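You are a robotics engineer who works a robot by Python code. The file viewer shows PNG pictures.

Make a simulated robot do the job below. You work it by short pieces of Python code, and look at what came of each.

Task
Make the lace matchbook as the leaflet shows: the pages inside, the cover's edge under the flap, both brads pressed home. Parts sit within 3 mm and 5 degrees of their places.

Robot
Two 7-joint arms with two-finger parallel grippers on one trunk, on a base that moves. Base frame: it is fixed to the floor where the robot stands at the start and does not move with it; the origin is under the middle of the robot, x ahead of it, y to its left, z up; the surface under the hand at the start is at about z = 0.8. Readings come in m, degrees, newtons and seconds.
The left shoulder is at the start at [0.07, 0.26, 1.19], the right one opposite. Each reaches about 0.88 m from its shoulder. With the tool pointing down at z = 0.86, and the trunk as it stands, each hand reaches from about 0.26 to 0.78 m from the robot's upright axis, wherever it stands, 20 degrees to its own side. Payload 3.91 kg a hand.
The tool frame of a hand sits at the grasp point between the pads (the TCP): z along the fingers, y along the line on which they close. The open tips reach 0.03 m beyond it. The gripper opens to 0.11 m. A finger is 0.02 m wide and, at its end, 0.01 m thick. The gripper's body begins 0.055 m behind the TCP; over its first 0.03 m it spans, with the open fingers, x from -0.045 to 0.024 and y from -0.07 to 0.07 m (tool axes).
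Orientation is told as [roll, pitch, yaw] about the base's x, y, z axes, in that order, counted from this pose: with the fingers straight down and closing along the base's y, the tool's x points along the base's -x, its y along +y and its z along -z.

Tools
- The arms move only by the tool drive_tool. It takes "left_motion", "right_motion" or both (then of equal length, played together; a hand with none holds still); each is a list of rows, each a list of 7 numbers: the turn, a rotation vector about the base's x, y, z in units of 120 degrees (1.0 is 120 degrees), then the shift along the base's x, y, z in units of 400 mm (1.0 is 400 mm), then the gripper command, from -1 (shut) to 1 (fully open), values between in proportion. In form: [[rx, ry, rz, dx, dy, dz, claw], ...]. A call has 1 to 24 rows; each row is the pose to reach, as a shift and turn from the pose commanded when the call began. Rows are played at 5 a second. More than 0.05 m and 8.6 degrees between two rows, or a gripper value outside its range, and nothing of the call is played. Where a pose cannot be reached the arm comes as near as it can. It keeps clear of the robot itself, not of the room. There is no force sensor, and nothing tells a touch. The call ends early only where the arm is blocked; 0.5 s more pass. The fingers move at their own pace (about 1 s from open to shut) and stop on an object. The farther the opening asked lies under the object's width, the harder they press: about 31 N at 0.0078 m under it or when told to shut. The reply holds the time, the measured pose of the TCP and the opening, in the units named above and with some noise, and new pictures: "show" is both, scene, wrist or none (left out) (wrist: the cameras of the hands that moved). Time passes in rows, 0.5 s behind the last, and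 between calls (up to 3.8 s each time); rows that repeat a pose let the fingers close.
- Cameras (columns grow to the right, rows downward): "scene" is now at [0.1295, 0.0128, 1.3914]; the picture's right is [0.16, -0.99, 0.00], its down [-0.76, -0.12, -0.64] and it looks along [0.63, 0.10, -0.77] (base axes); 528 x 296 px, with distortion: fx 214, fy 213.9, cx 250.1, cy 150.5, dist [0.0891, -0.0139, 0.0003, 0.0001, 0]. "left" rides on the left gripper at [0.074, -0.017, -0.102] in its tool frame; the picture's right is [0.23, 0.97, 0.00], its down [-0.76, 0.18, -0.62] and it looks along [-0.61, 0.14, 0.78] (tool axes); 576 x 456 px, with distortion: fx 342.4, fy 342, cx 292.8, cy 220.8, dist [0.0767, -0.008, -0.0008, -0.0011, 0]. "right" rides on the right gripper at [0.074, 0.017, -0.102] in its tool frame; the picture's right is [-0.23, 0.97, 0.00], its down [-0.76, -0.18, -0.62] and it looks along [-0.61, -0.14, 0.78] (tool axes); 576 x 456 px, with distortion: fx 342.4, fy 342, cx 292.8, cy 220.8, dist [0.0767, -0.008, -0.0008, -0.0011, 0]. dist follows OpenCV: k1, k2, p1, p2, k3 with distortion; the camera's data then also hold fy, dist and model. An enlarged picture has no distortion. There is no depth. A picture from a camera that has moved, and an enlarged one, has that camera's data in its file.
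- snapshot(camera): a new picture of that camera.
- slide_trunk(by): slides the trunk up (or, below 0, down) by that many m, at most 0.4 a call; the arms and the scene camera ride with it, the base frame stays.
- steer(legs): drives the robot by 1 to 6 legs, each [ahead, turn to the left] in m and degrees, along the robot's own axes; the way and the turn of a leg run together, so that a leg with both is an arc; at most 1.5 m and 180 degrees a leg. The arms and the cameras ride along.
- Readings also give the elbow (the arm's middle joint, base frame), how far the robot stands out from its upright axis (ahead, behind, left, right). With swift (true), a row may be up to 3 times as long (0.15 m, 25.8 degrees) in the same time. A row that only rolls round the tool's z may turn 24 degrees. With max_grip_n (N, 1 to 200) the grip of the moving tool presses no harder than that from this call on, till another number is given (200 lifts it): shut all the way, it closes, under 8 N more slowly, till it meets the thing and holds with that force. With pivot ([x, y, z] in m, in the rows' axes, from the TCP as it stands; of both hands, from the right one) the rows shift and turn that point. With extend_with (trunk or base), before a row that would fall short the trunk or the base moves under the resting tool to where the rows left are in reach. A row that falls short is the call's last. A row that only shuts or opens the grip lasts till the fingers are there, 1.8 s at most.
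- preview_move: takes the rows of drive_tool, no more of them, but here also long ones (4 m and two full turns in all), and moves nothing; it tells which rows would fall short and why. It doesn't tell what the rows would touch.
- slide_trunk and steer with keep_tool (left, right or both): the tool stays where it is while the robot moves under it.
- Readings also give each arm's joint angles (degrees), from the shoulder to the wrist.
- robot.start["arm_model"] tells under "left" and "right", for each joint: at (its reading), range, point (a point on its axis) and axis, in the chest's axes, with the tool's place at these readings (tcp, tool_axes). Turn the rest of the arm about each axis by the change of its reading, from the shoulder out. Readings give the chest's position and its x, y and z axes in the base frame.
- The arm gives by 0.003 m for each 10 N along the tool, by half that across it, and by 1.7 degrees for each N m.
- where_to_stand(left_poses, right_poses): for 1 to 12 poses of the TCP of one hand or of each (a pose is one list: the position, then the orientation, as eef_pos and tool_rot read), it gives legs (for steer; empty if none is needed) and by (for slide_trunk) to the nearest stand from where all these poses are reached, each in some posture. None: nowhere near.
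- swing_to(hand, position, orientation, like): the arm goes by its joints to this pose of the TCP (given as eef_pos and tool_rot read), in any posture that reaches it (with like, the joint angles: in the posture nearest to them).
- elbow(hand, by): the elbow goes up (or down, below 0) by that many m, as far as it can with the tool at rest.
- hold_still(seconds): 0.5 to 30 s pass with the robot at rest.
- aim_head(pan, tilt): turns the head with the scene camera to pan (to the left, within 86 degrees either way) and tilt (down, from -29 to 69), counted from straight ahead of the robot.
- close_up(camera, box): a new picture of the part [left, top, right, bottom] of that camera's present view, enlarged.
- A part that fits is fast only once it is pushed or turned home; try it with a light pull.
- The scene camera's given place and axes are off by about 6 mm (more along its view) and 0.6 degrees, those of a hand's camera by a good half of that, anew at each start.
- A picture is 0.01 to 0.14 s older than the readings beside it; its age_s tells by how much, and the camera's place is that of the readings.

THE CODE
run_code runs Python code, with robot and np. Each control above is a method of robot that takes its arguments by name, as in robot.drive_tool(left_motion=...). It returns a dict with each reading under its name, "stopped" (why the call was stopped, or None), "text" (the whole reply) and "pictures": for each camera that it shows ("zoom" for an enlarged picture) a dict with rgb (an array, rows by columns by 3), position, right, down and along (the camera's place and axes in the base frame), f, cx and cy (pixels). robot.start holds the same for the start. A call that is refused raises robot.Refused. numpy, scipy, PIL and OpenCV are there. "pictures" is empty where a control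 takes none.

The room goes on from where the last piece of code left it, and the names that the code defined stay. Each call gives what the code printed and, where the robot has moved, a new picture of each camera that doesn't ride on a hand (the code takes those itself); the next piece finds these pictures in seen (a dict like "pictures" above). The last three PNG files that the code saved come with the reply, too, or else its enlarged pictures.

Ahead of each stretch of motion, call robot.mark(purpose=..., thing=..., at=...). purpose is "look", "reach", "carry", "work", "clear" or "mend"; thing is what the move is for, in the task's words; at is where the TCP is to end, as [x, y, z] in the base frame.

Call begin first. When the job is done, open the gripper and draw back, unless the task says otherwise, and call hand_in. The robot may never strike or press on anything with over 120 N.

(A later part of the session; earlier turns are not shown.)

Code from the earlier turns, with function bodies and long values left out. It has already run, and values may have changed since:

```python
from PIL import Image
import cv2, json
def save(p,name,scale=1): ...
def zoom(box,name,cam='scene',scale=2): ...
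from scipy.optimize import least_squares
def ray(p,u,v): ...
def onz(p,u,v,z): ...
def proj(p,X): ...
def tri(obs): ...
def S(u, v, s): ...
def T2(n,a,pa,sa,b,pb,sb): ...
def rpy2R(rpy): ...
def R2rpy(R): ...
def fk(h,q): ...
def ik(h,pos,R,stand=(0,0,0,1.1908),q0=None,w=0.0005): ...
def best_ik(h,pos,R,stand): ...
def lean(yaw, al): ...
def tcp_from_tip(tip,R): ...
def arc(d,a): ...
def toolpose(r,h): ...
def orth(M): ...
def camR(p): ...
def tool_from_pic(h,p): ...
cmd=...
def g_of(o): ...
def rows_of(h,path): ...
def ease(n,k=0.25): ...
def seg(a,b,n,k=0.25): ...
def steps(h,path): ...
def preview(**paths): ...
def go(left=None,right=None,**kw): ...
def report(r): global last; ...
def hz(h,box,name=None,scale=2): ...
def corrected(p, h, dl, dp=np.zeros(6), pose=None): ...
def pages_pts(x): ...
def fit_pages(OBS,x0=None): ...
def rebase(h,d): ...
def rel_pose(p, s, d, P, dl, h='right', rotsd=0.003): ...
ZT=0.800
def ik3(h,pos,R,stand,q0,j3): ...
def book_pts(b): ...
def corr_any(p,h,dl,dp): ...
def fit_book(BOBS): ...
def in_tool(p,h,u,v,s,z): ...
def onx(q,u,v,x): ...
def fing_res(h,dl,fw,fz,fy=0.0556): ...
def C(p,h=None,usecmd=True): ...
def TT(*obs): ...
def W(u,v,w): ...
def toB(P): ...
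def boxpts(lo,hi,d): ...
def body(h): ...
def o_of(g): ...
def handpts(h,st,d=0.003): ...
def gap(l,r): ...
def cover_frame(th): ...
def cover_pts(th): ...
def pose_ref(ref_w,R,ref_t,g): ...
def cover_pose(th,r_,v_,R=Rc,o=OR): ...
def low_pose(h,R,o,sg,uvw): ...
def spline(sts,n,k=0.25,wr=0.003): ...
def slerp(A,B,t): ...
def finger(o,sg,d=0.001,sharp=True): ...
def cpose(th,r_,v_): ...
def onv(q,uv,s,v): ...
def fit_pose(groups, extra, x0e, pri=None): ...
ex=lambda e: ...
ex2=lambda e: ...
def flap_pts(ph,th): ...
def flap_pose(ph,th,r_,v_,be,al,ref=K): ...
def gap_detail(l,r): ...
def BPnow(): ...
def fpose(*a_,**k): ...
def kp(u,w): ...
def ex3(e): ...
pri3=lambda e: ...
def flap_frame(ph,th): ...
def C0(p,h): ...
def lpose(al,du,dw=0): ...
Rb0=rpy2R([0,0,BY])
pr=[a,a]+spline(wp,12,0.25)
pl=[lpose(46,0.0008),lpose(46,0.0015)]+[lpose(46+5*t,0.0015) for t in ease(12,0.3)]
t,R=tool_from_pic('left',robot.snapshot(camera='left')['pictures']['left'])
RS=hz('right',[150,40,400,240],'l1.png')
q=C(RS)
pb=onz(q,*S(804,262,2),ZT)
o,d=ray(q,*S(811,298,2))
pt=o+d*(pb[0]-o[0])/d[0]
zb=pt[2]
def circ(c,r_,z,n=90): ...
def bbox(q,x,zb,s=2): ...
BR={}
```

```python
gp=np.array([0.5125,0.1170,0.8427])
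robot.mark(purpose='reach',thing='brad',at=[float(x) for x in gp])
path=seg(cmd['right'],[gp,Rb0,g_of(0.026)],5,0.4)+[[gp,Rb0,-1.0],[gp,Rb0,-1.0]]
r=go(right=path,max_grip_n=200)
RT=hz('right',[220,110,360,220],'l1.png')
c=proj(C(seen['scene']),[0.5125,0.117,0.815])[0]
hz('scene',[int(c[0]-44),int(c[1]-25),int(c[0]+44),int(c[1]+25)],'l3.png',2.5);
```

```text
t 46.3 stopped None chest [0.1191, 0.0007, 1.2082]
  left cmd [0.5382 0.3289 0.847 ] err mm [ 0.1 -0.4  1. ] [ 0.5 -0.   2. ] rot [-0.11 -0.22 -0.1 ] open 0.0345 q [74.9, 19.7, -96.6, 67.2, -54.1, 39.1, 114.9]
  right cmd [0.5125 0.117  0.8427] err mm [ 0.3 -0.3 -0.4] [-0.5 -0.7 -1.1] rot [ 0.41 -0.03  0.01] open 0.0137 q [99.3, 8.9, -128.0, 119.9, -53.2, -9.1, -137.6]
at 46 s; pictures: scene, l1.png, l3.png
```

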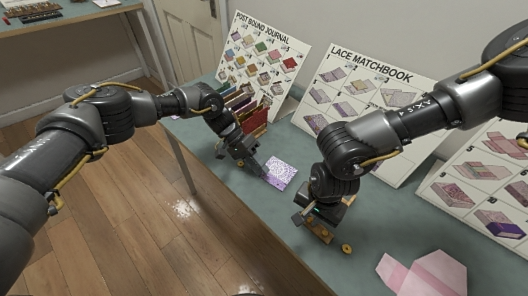

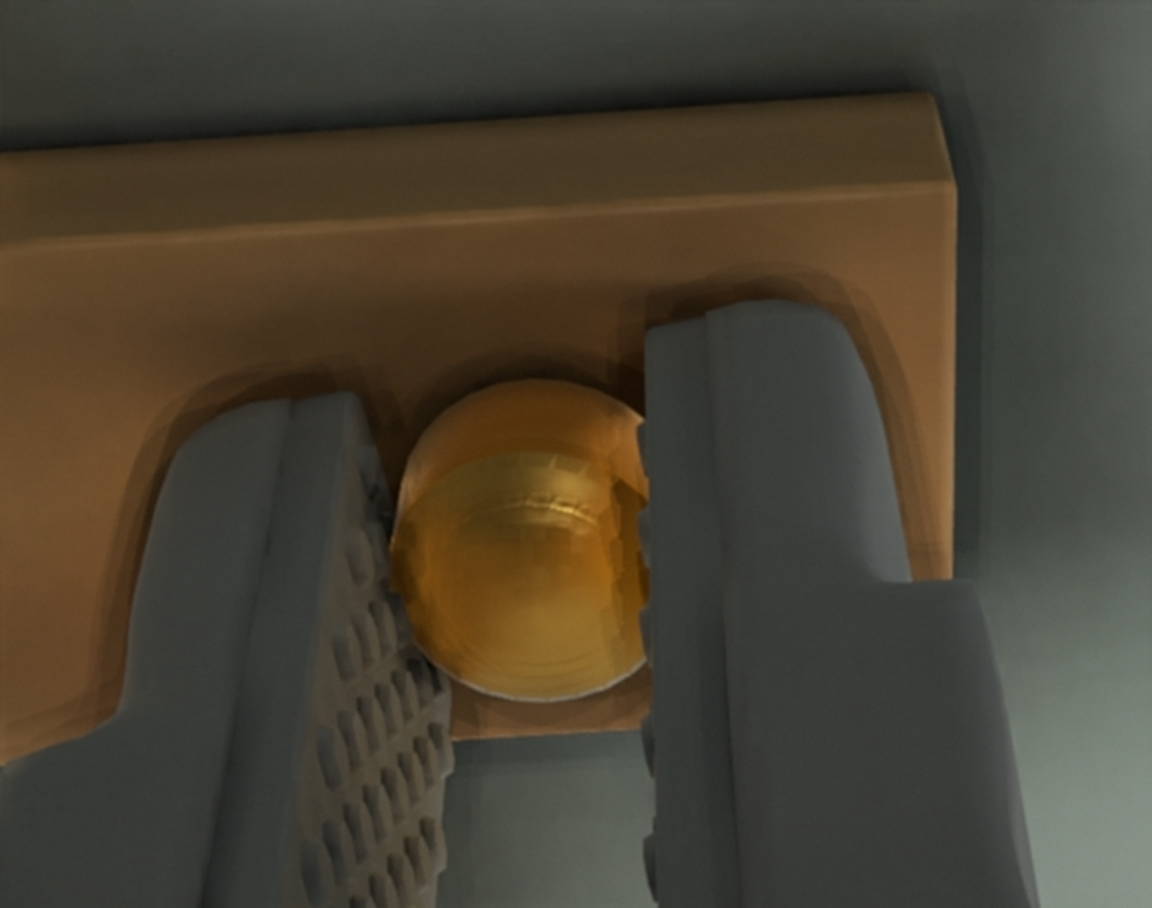

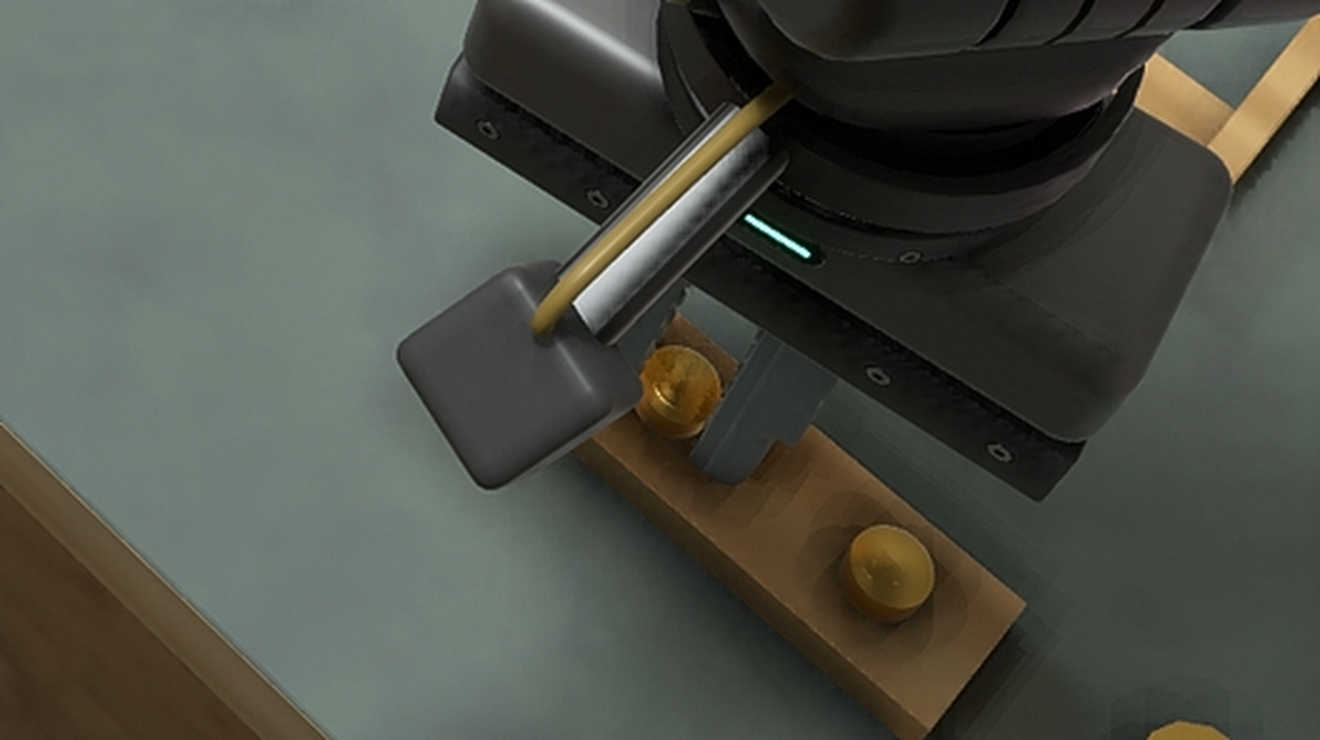

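```python
a=cmd['right']; hv=np.array([0.5475,0.2526,0.8625])
wp=[a,[a[0]+[0,0,0.018],Rb0,-1.0],[a[0]+[0.008,0.03,0.033],Rb0,-1.0],[hv+[-0.005,-0.022,0.008],Rb0,-1.0],[hv,Rb0,-1.0]]
path=[[a[0]+[0,0,0.004],Rb0,-1.0],[a[0]+[0,0,0.012],Rb0,-1.0]]
path+=spline([path[-1]]+wp[1:],10,0.3)
print([(round(gap(cmd['left'],[p[0],p[1],g_of(0.014)])*1000)) for p in path]); print(np.array([p[0] for p in path]))
pv=preview(right=path)
robot.mark(purpose='carry',thing='brad',at=[0.5475,0.2526,0.840])
r=go(right=path)
RU=hz('right',[220,90,360,220],'l1.png')
LU=hz('left',[190,50,320,180],'l2.png')
Sc11=hz('scene',[240,148,315,203],'l3.png',2.5)
```

```text
[121, 124, 126, 128, 119, 105, 88, 68, 48, 32, 22, 18]
[[0.5125 0.117  0.8467]
 [0.5125 0.117  0.8547]
 [0.5125 0.117  0.8586]
 [0.5133 0.1201 0.8661]
 [0.5182 0.1385 0.8746]
 [0.5238 0.1595 0.8756]
 [0.5295 0.1803 0.8748]
 [0.5352 0.2016 0.8734]
 [0.5405 0.2226 0.8714]
 [0.5446 0.2395 0.8682]
 [0.5468 0.2493 0.864 ]
 [0.5475 0.2526 0.8625]]
[(np.float64(0.022059204670691113), np.float64(0.0))]
every row is in reach
t 49.1 stopped None chest [0.1191, 0.0005, 1.2082]
  left cmd [0.5382 0.3289 0.847 ] err mm [-0.  -0.4  1. ] [ 0.5 -0.   1.9] rot [-0.06 -0.2  -0.1 ] open 0.0345 q [74.9, 19.7, -96.6, 67.2, -54.1, 39.0, 115.0]
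  right cmd [0.5475 0.2526 0.8625] err mm [ 1.5 -1.4 -0.4] [ 0.7 -0.4  0.8] rot [ 0.11  0.11 -0.06] open 0.0137 q [99.8, -3.3, -124.6, 90.2, -54.7, 9.7, -148.9]
at 49 s; pictures: scene, l1.png, l2.png, l3.png
```

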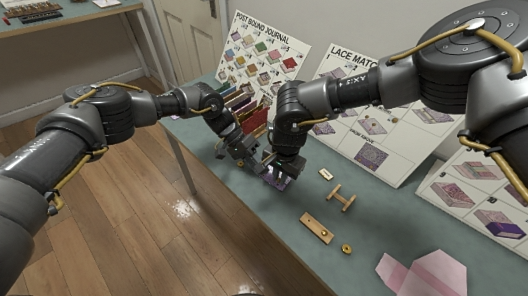

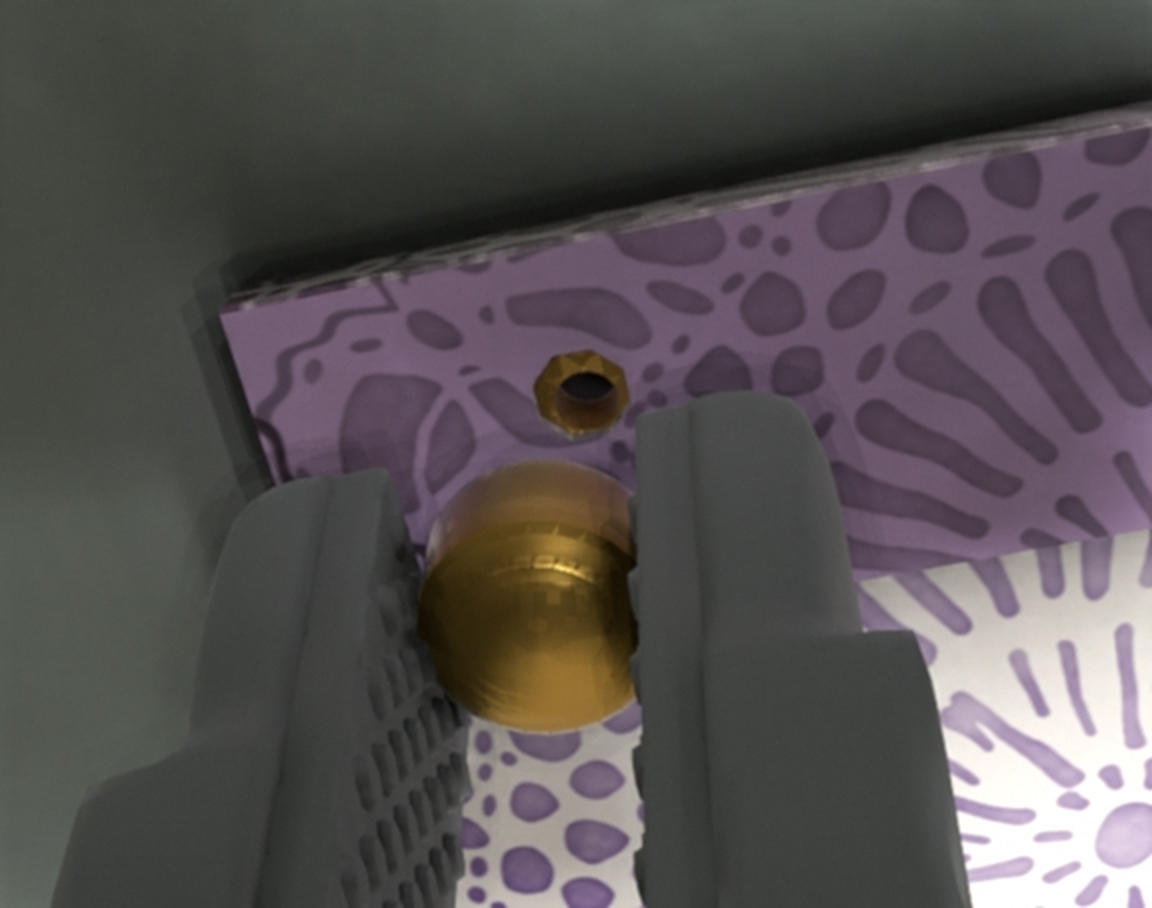

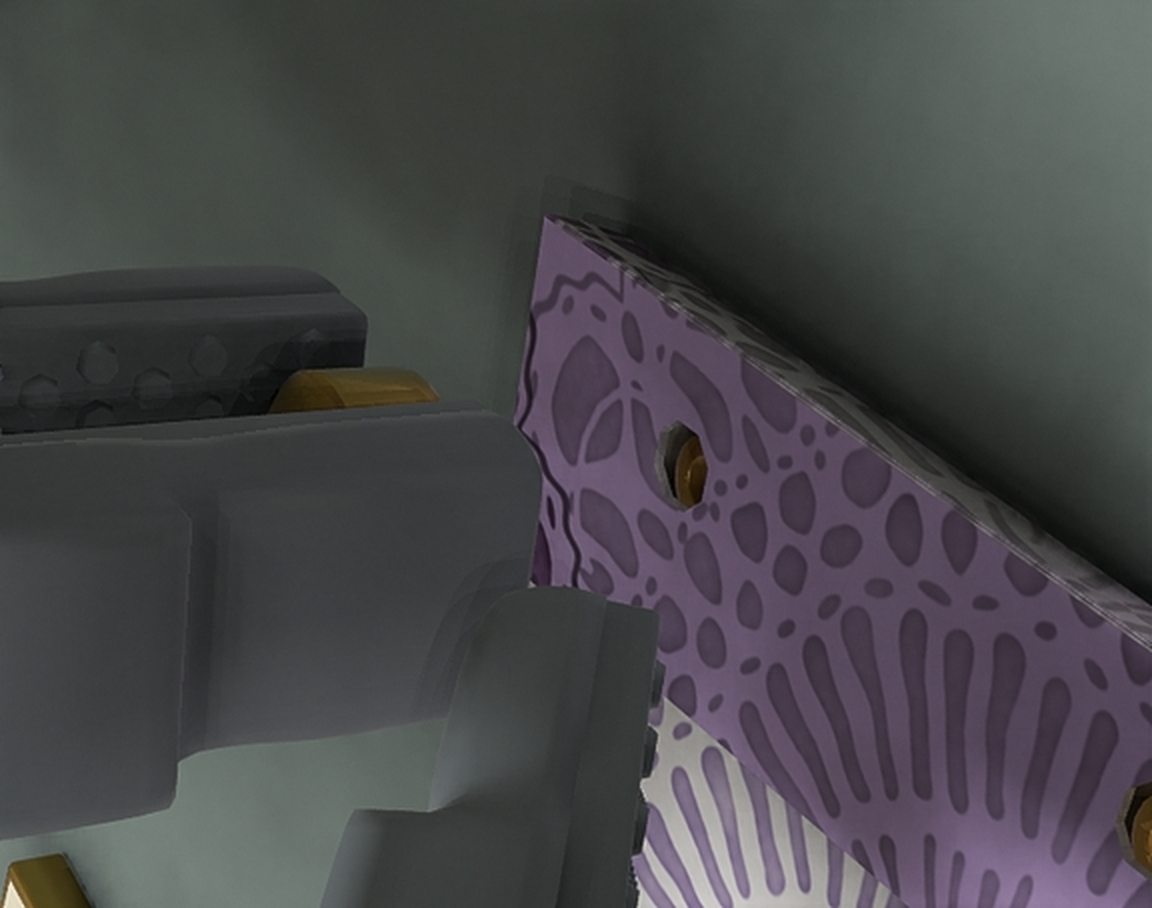

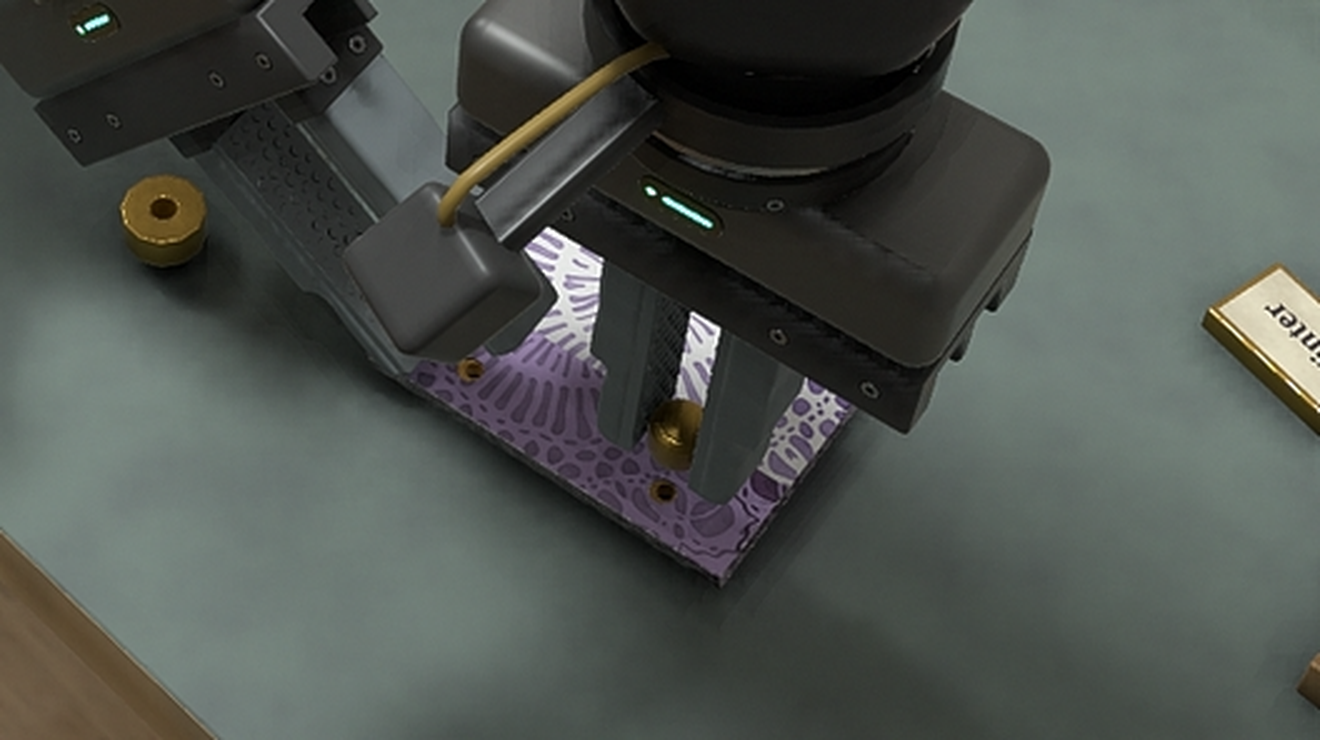

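```python
RV=hz('right',[246,105,342,181],'l1.png')
RW=hz('right',[246,140,342,216],'l2.png')
```

```text
at 49 s; pictures: l1.png, l2.png
```

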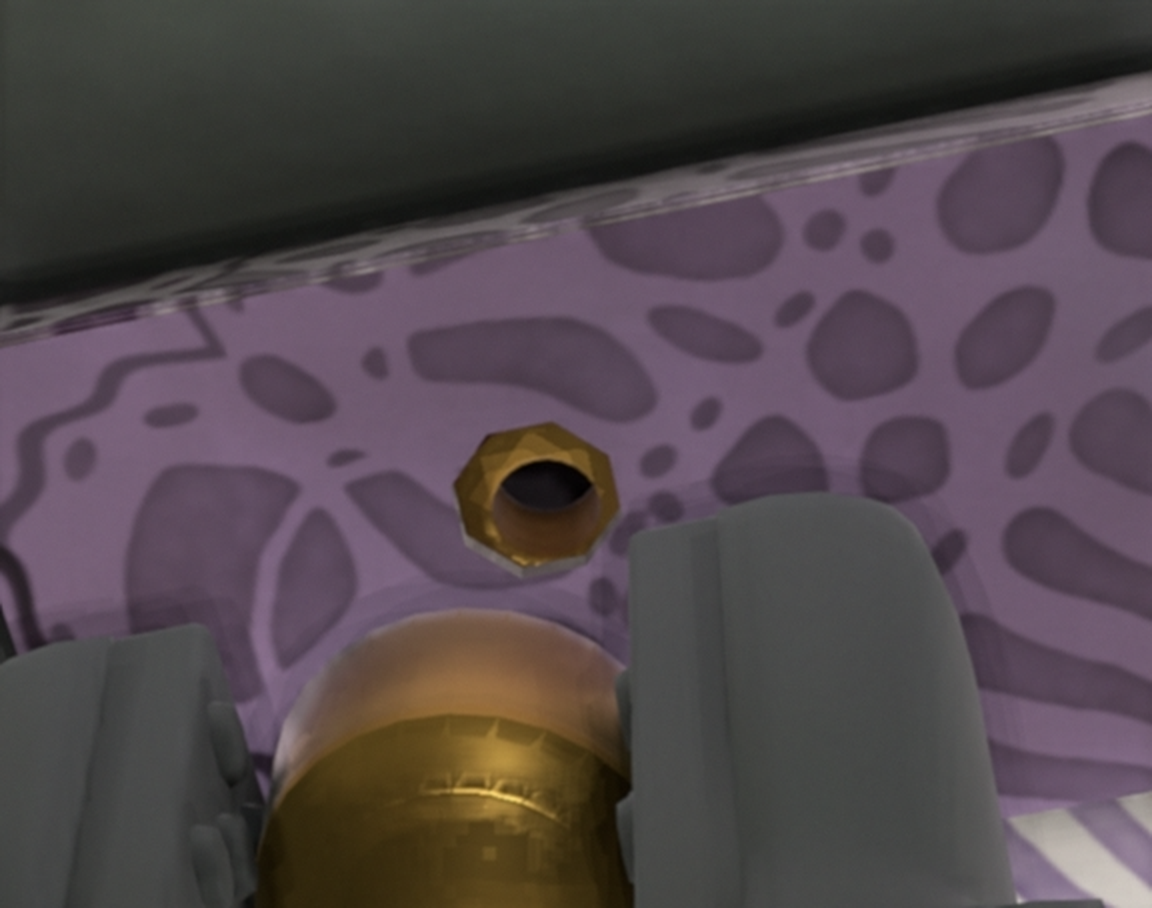

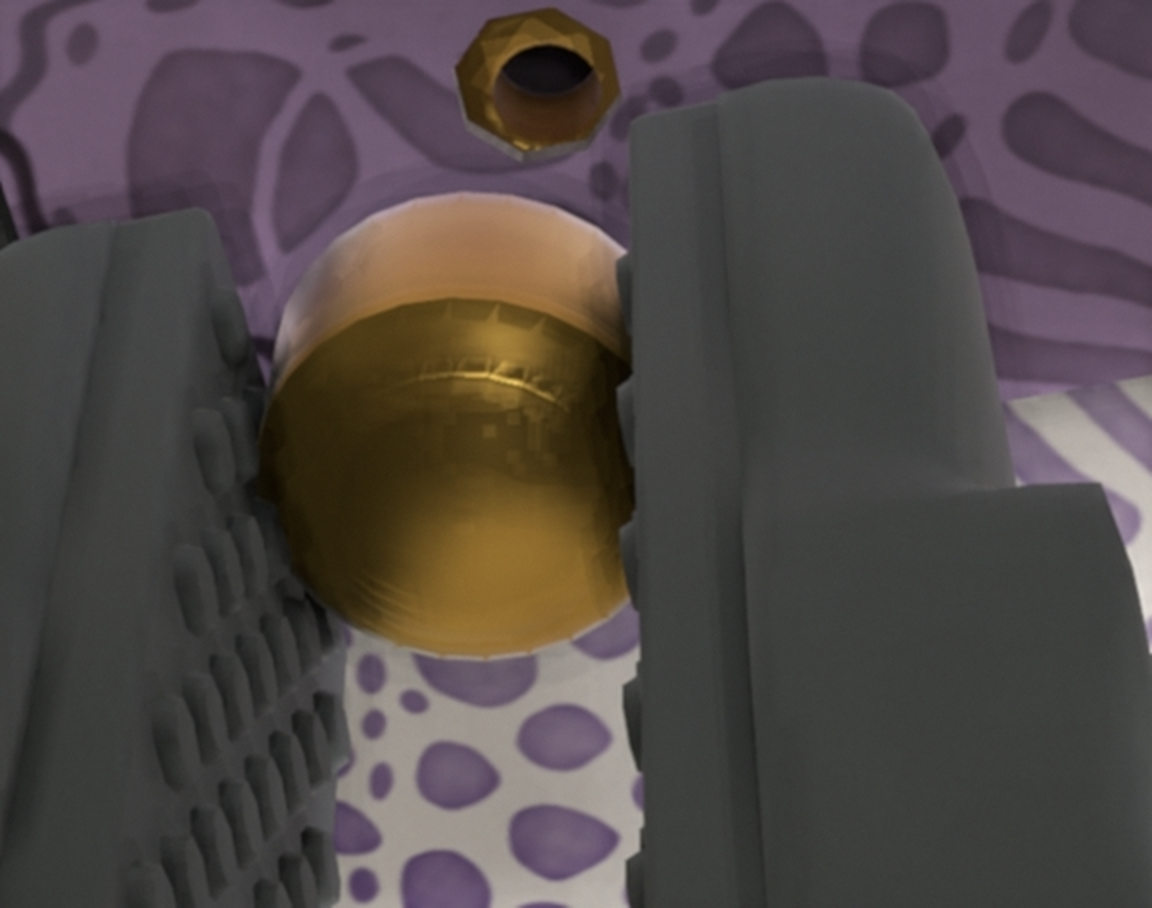

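```python
q=C(RT); pb=onz(q,*S(934,94,2),ZT); o,d=ray(q,*S(956,183,2)); pt=o+d*(pb[0]-o[0])/d[0]; print('block corner',pb,pt)
def fit_circle(P,r_=None):
    P=np.array(P)[:,:2]; s=least_squares(lambda x:np.linalg.norm(P-x[:2],axis=1)-(r_ or x[2]),[*P.mean(0)+[0.004,0],0.008],x_scale=0.001); return s.x,np.abs(s.fun).max()
base=[(275,355),(300,280),(340,234),(400,203),(470,192),(540,203),(600,237),(628,262)]
q=C(RW); tz=cmd['right'][0][2]
for zb in (0.8105,0.811,0.812):
    z=tz-(0.8427-zb); P=[onz(q,*S(*uv,2),z) for uv in base]
    c1,e1=fit_circle(P); c2,e2=fit_circle(P,0.008); print(zb,(c1-[*cmd['right'][0][:2],0])*1000,round(e1*1000,2),(c2[:2]-cmd['right'][0][:2])*1000,round(e2*1000,2))
q=C(RV)
for z in (0.8055,0.806): print('eyelet',z,(onz(q,*S(547,508,2),z)-cmd['right'][0])*1000)
for z in (0.8075,0.8085): print('hole',z,(onz(q,*S(537,498,2),z)-cmd['right'][0])*1000)
print('bore far edge top/bottom',onz(q,*S(548,556,2),0.8058)*1000,onz(q,*S(548,513,2),0.801)*1000,'near',onz(q,*S(546,460,2),0.8058)*1000)
print('strip foot / flap root',toB(onz(q,*S(580,185,2),0.8003))*1000,toB(onz(q,*S(580,228,2),0.8085))*1000, 'eyelet',toB(onz(q,*S(547,508,2),0.8058))*1000)
X,e=TT((RV,(537,498),2),(LU,(682,466),2)); print('hole tri',X,e)
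```

```text
block corner [0.4975 0.1402 0.8   ] [0.4975 0.1402 0.8112]
0.8105 [ 0.1953 -0.4944  7.277 ] 0.04 [ 1.1002 -0.4069] 0.37
0.811 [-0.0886 -0.441   7.2498] 0.04 [ 0.8502 -0.3501] 0.39
0.812 [-0.6564 -0.3342  7.1953] 0.04 [ 0.3499 -0.2364] 0.41
eyelet 0.8055 [  1.6097   2.0944 -57.    ]
eyelet 0.806 [  1.3658   2.1313 -56.5   ]
hole 0.8075 [  0.1291   1.8977 -55.    ]
hole 0.8085 [ -0.3555   1.9736 -54.    ]
bore far edge top/bottom [551.1551 254.4396 805.8   ] [551.544  254.3714 801.    ] near [546.8059 254.9891 805.8   ]
strip foot / flap root [  0.7915 -20.4207   0.3   ] [ -0.7433 -20.1025   8.5   ] eyelet [ 11.9613 -24.4003   5.8   ]
hole tri [0.5472 0.2546 0.8085] [3.9279346095139534e-05, 3.9279346095316835e-05]
at 49 s; pictures: none, as the robot has not moved
```

```python
a=cmd['right']; xy=a[0][:2]+[0.0012,0.0025]
def P_(dx,z,g=-1.0): return [np.array([xy[0]+dx,xy[1],z]),Rb0,g]
path=[P_(-0.0011,0.859),P_(-0.001,0.853),P_(-0.0009,0.849),P_(-0.0005,0.8465),P_(0.0,0.8445),P_(0.0001,0.8425)]
print([(round(gap(cmd['left'],[p[0],p[1],g_of(0.014)])*1000)) for p in path])
pv=preview(right=path)
robot.mark(purpose='carry',thing='brad',at=[float(xy[0]),float(xy[1]),0.840])
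r=go(right=path)
RX=hz('right',[220,110,360,220],'l1.png')
LX=hz('left',[190,50,320,180],'l2.png')
```

```text
[14, 12, 12, 12, 12, 13]
[(np.float64(0.006000833275471004), np.float64(0.0))]
every row is in reach
t 50.8 stopped None chest [0.1191, 0.0005, 1.2082]
  left cmd [0.5382 0.3289 0.847 ] err mm [-0.  -0.4  1. ] [ 0.5 -0.   1.9] rot [-0.04 -0.19 -0.1 ] open 0.0345 q [74.9, 19.7, -96.6, 67.2, -54.1, 39.0, 115.0]
  right cmd [0.5488 0.2551 0.8425] err mm [ 0.9 -1.4 -0.7] [ 0.1 -0.3  0.3] rot [ 0.12  0.05 -0.03] open 0.0137 q [97.5, -4.2, -125.8, 87.8, -53.8, 8.7, -150.0]
at 51 s; pictures: scene, l1.png, l2.png
```

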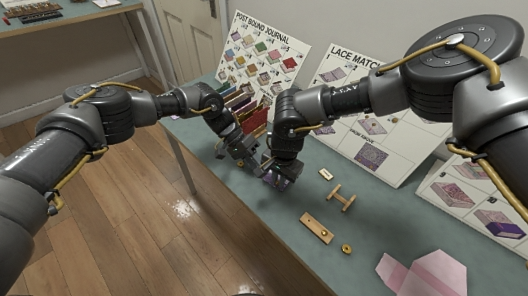

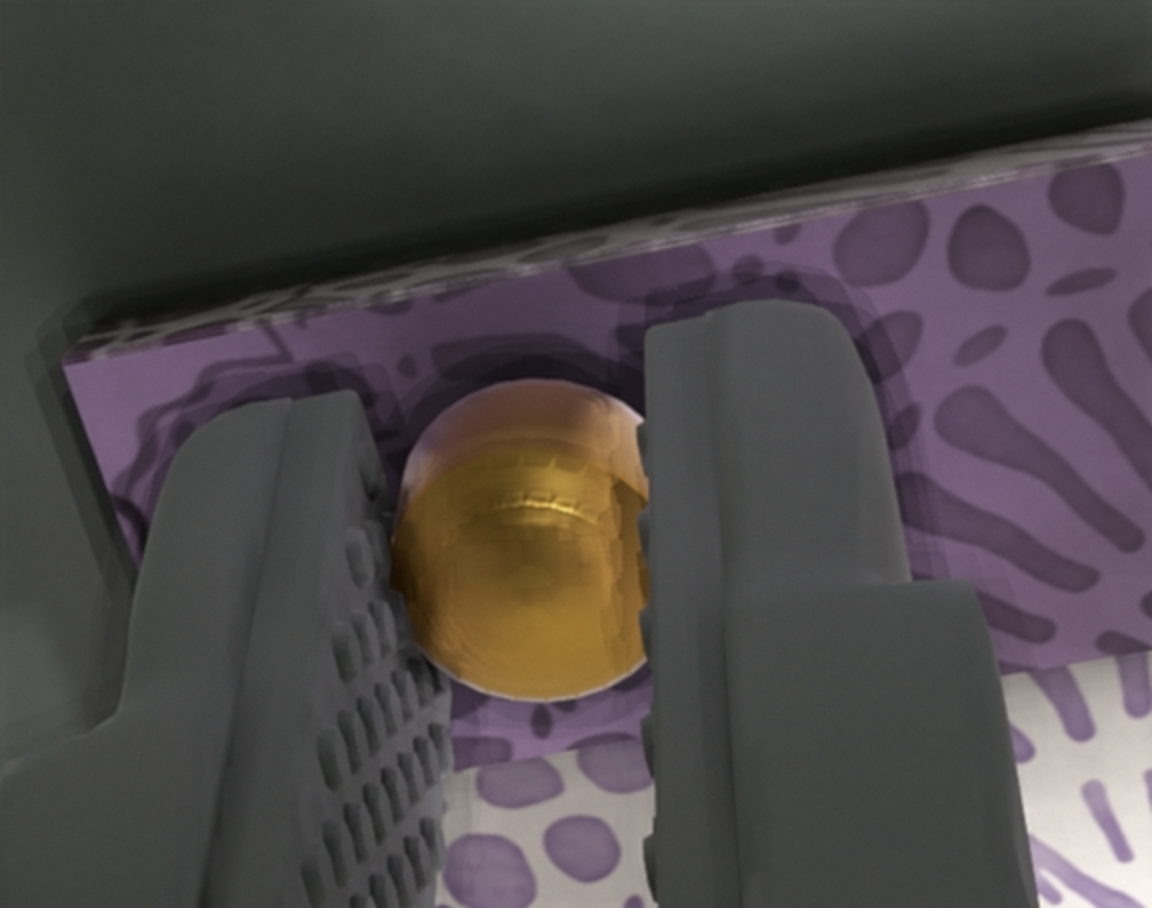

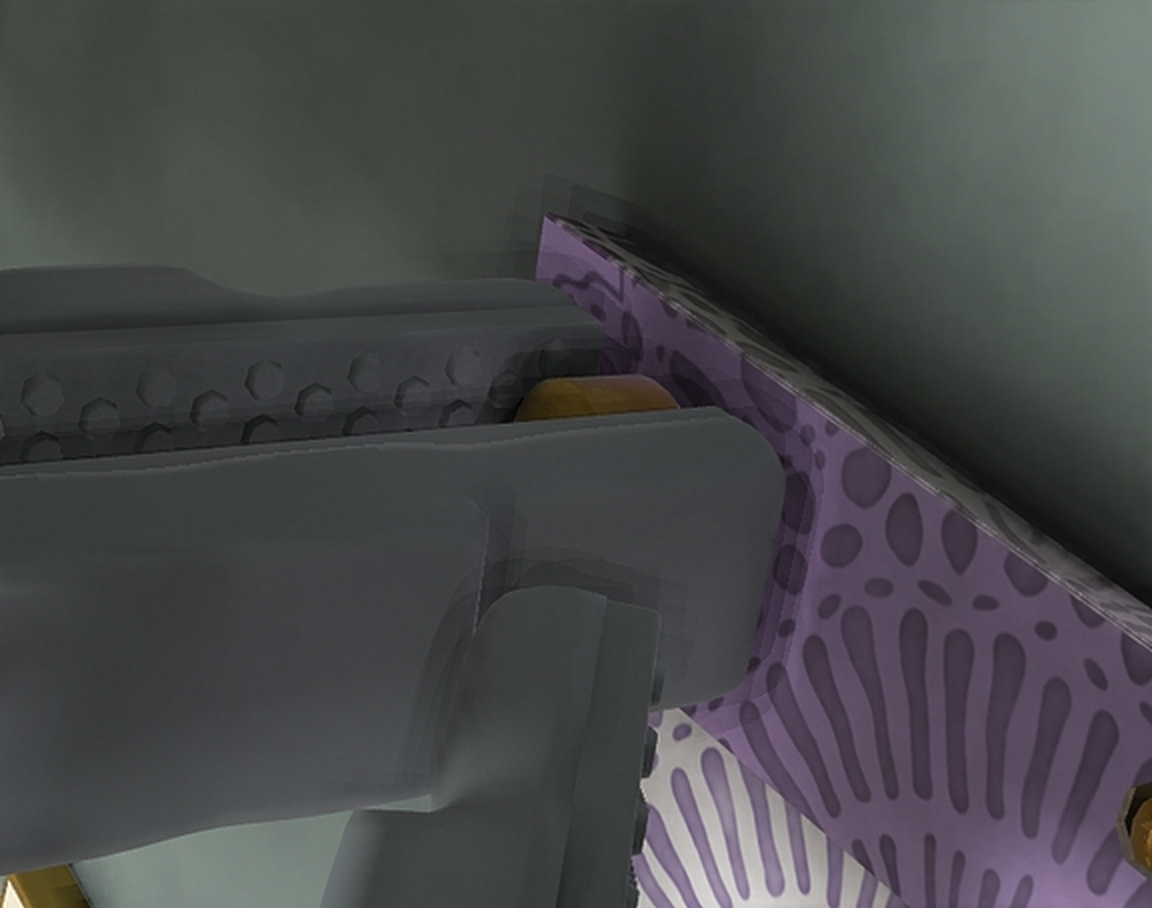

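```python
robot.mark(purpose='work',thing='brad',at=[float(xy[0]),float(xy[1]),0.840])
path=[P_(0.0001,z) for z in (0.8408,0.839,0.837,0.835,0.834)]
r=go(right=path)
RY=hz('right',[220,110,360,220],'l1.png')
LY=hz('left',[190,50,320,180],'l2.png')
```

```text
t 52.0 stopped None chest [0.1148, -0.0004, 1.2083]
  left cmd [0.5382 0.3289 0.847 ] err mm [-0.5 -0.3  1.2] [ 0.3 -1.8  2.1] rot [ 0.05 -0.27 -0.15] open 0.0345 q [74.8, 19.7, -96.6, 67.2, -54.1, 38.9, 114.9]
  right cmd [0.5488 0.2551 0.834 ] err mm [0.3 0.1 6.9] [ 0.1 -1.6  6.8] rot [ 0.22 -0.1  -0.06] open 0.0137 q [97.2, -4.3, -126.0, 87.5, -53.7, 8.6, -150.1]
at 52 s; pictures: scene, l1.png, l2.png
```

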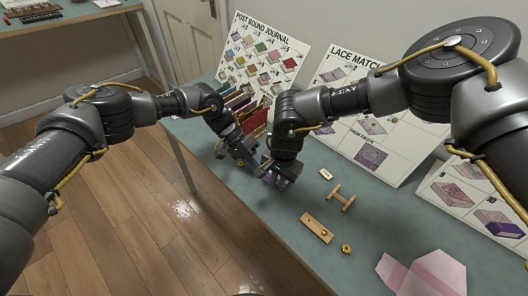

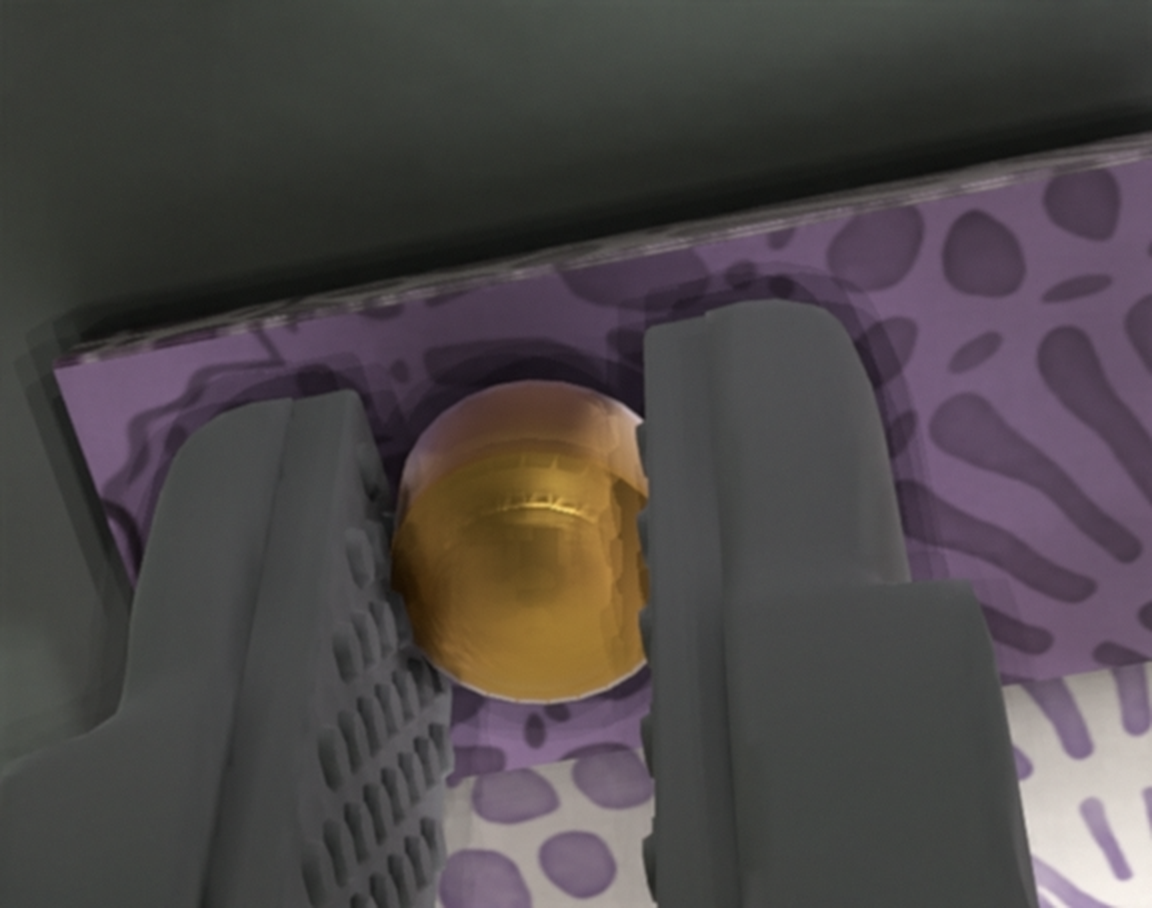

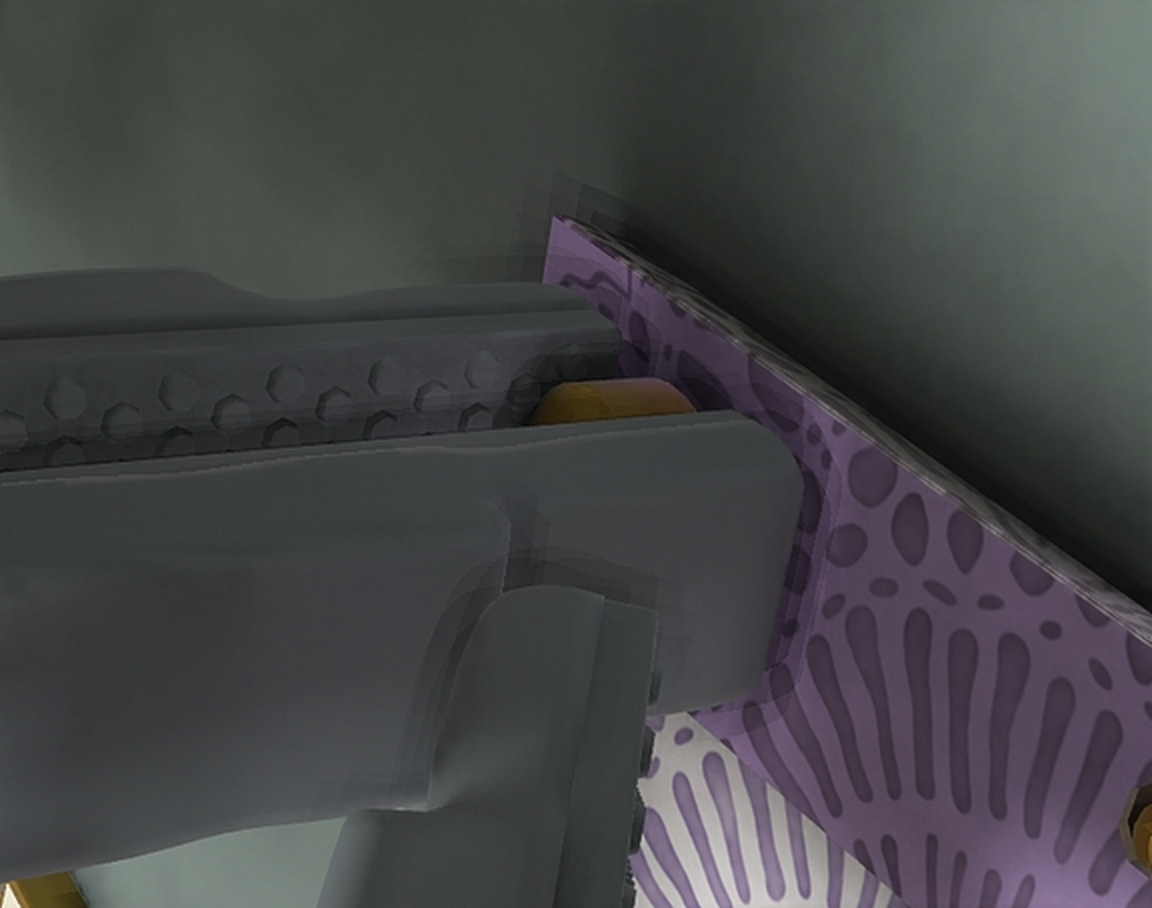

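```python
RZ=hz('right',[246,125,342,201],'l1.png')
LZ=hz('left',[215,75,311,151],'l2.png')
c=proj(C(seen['scene']),[0.549,0.255,0.81])[0]
SZ=hz('scene',[int(c[0]-44),int(c[1]-25),int(c[0]+44),int(c[1]+25)],None)
im=Image.fromarray(SZ['rgb']).crop((180,90,350,210)).resize((1190,840),Image.LANCZOS); im.save('l3.png')
```

```text
at 52 s; pictures: l1.png, l2.png, l3.png
```

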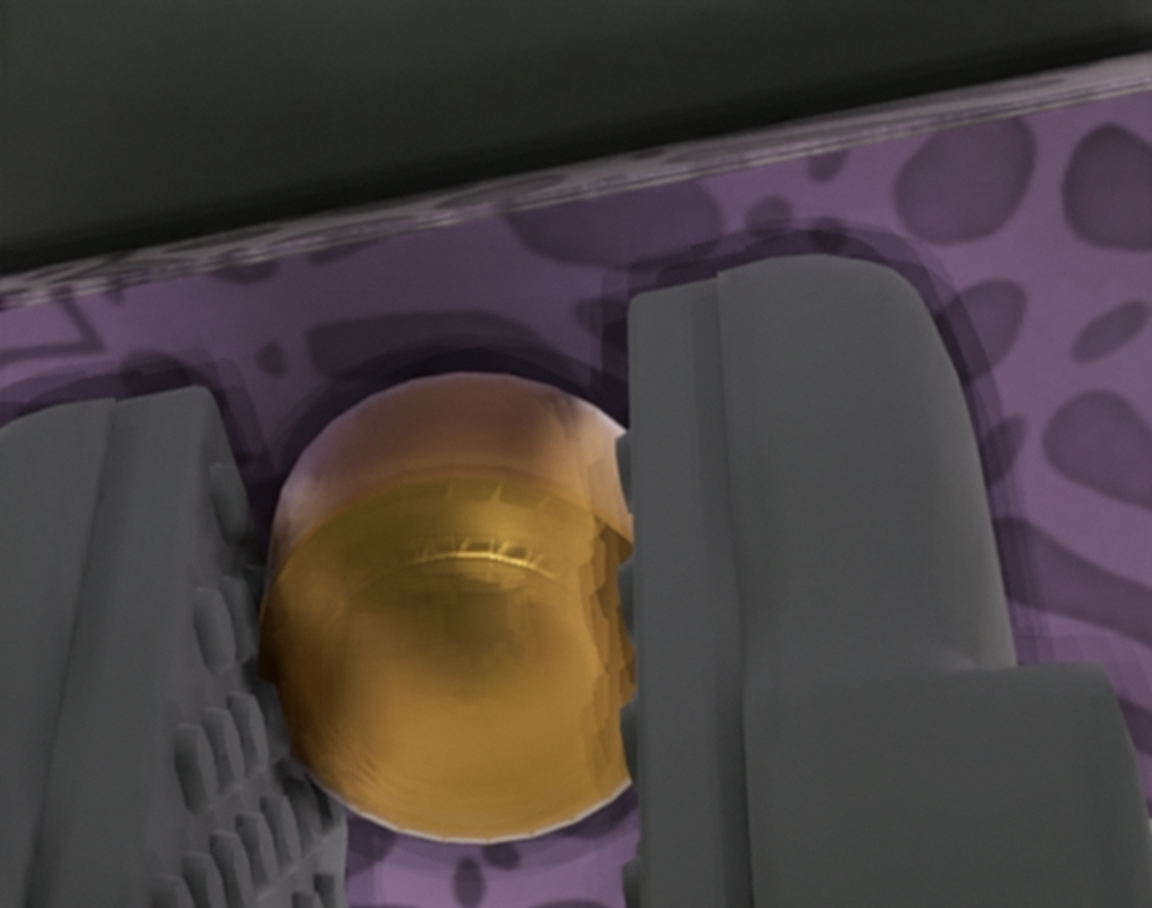

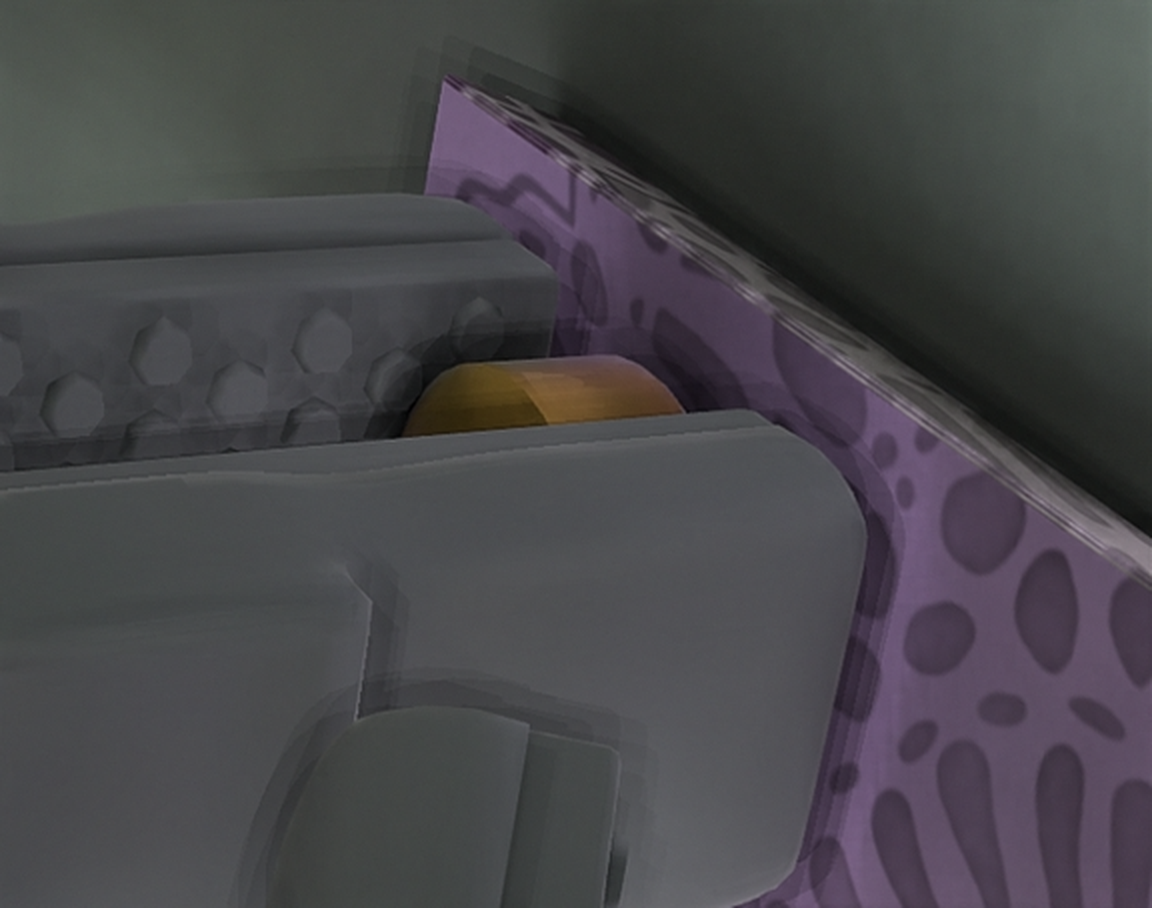

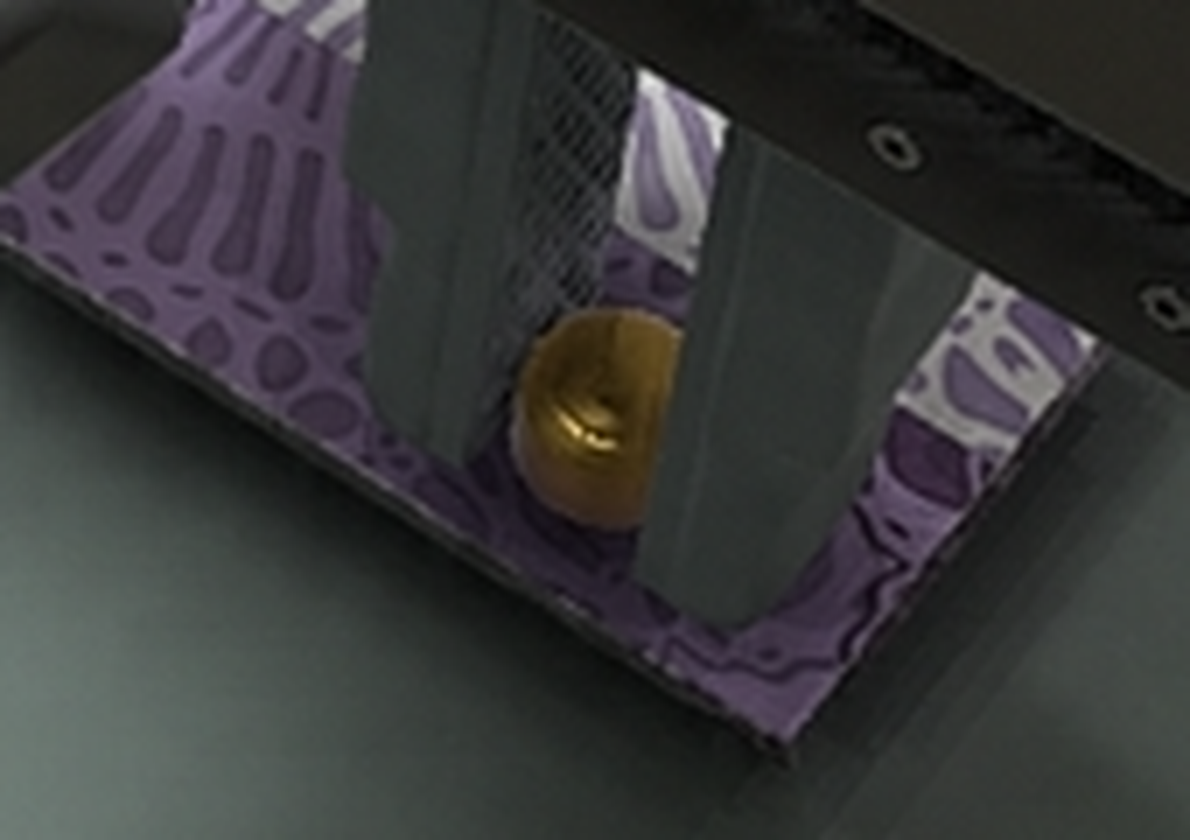

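```python
def CP(p): return C(p,usecmd=False)
def T2p(a,b): return tri([(CP(a[0]),*S(*a[1],2)),(CP(b[0]),*S(*b[1],2))])
FP=[]
for a_,b_ in [((RZ,(271,358)),(LZ,(637,310))),((RZ,(768,215)),(LZ,(884,450))),((RZ,(829,236)),(LZ,(905,492))),((RY,(54,369)),(LZ,(443,79))),((RZ,(1110,332)),(LZ,(918,742))),((RZ,(102,352)),(LZ,(574,222)))]:
    X,e=T2p(a_,b_); FP.append(X); print(toB(X)*1000,np.round(e[0]*1000,2))
def fit_rim(obs,r0=0.0075):
    def f(x):
        out=[]
        for p,pts in obs:
            for uv in pts: out.append(np.linalg.norm(onz(CP(p),*S(*uv,2),x[2])[:2]-x[:2])-x[3])
        return np.r_[np.array(out)/0.0001,(x[3]-r0)/0.0002]
    s=least_squares(f,[0.549,0.255,0.81,r0],x_scale=0.001); return s.x,s.cost*2
x,c=fit_rim([(RZ,[(275,535),(300,460),(340,414),(400,383),(470,372),(540,383),(600,417)]),(LZ,[(620,356),(650,373),(670,393),(687,412)])]); print('rim',toB(x[:3])*1000,x[3]*1000,c)
print('strip foot',toB(onz(CP(RZ),*S(580,163,2),0.8003))*1000,'root',toB(onz(CP(RZ),*S(580,197,2),np.mean([p[2] for p in FP])))*1000)
# the brad as drawn in the leaflet
c=proj(C(seen['scene']),[0.88,0.14,0.93])[0]; print(c)
```

```text
[  2.8289 -31.0385   9.6552] 0.38
[  1.4152 -12.6936   9.6605] 0.39
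[  2.5591 -10.7715   9.7218] 0.31
[ -1.2508 -48.4999   9.5619] 0.41
[ 7.9688 -1.6903 13.8116] 1.82
[  1.1471 -36.853    9.5808] 0.26
rim [  9.7911 -25.1224  14.2961] 7.469886719203917 99.764432424218
strip foot [  1.8918 -19.5676   0.3   ] root [ -1.4617 -18.8667  10.332 ]
[372.9224 118.948 ]
at 52 s; pictures: none, as the robot has not moved
```

```python
pairs=[((RZ,(271,358)),(LZ,(637,310))),((RZ,(768,215)),(LZ,(884,450))),((RZ,(829,236)),(LZ,(905,492))),((RY,(54,369)),(LZ,(443,79))),((RZ,(102,352)),(LZ,(574,222)))]
def shifted(p,d):
    q=CP(p); q['position']=q['position']+d; return q
def fal(d):
    out=list(d/0.002)
    for a_,b_ in pairs:
        X,e=tri([(CP(a_[0]),*S(*a_[1],2)),(shifted(b_[0],d),*S(*b_[1],2))]); out+=list((proj(CP(a_[0]),X)[0]-S(*a_[1],2)))
    return np.array(out)
dsh=least_squares(fal,np.zeros(3),x_scale=0.001).x; print(dsh*1000)
FP=np.array([tri([(CP(a_[0]),*S(*a_[1],2)),(shifted(b_[0],dsh),*S(*b_[1],2))])[0] for a_,b_ in pairs]); print(toB(FP)*1000)
qR,qL=CP(RZ),shifted(LZ,dsh)
ptsR=[(275,535),(300,460),(340,414),(400,383),(470,372),(540,383),(600,417)]; ptsL=[(620,356),(650,373),(670,393),(687,412)]
for z in FP[:,2].mean()+np.array([0,0.001,0.002,0.003,0.004]):
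    c1,e1=fit_circle([onz(qR,*S(*uv,2),z) for uv in ptsR])
    print(round((z-FP[:,2].mean())*1000,1),toB([*c1[:2],z])*1000,round(c1[2]*1000,2),[round((np.linalg.norm(onz(qL,*S(*uv,2),z)[:2]-c1[:2])-c1[2])*1000,2) for uv in ptsL])
im=cv2.resize(np.asarray(LZ['rgb']),None,fx=2,fy=2,interpolation=cv2.INTER_CUBIC); im=np.clip(im.astype(float)*1.7,0,255).astype(np.uint8)
for dz,col in ((0,(255,0,0)),(0.002,(0,255,0))):
    z=FP[:,2].mean()+dz; c1,e1=fit_circle([onz(qR,*S(*uv,2),z) for uv in ptsR])
    for u,v in proj(qL,circ(c1,c1[2],z,120))*2+.5: cv2.circle(im,(int(u),int(v)),1,col,-1)
Image.fromarray(im[250:600,400:850]).resize((1350,1050),Image.LANCZOS).save('l1.png')
```

```text
[-0.6395 -0.0936 -0.2312]
[[  2.4869 -31.0471   9.5785]
 [  1.0781 -12.7124   9.575 ]
 [  2.2206 -10.7908   9.6386]
 [ -1.5885 -48.5041   9.4783]
 [  0.8057 -36.8586   9.5035]]
0.0 [ 11.5819 -25.9537   9.5548] 7.18 [np.float64(1.55), np.float64(0.38), np.float64(-0.45), np.float64(-0.95)]
1.0 [ 11.0201 -25.8009  10.5548] 7.13 [np.float64(0.96), np.float64(0.04), np.float64(-0.56), np.float64(-0.84)]
2.0 [ 10.4583 -25.6481  11.5548] 7.08 [np.float64(0.47), np.float64(-0.15), np.float64(-0.51), np.float64(-0.56)]
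3.0 [  9.8964 -25.4954  12.5548] 7.02 [np.float64(0.09), np.float64(-0.2), np.float64(-0.3), np.float64(-0.14)]
4.0 [  9.3346 -25.3426  13.5548] 6.97 [np.float64(-0.14), np.float64(-0.08), np.float64(0.06), np.float64(0.41)]
at 52 s; pictures: l1.png
```

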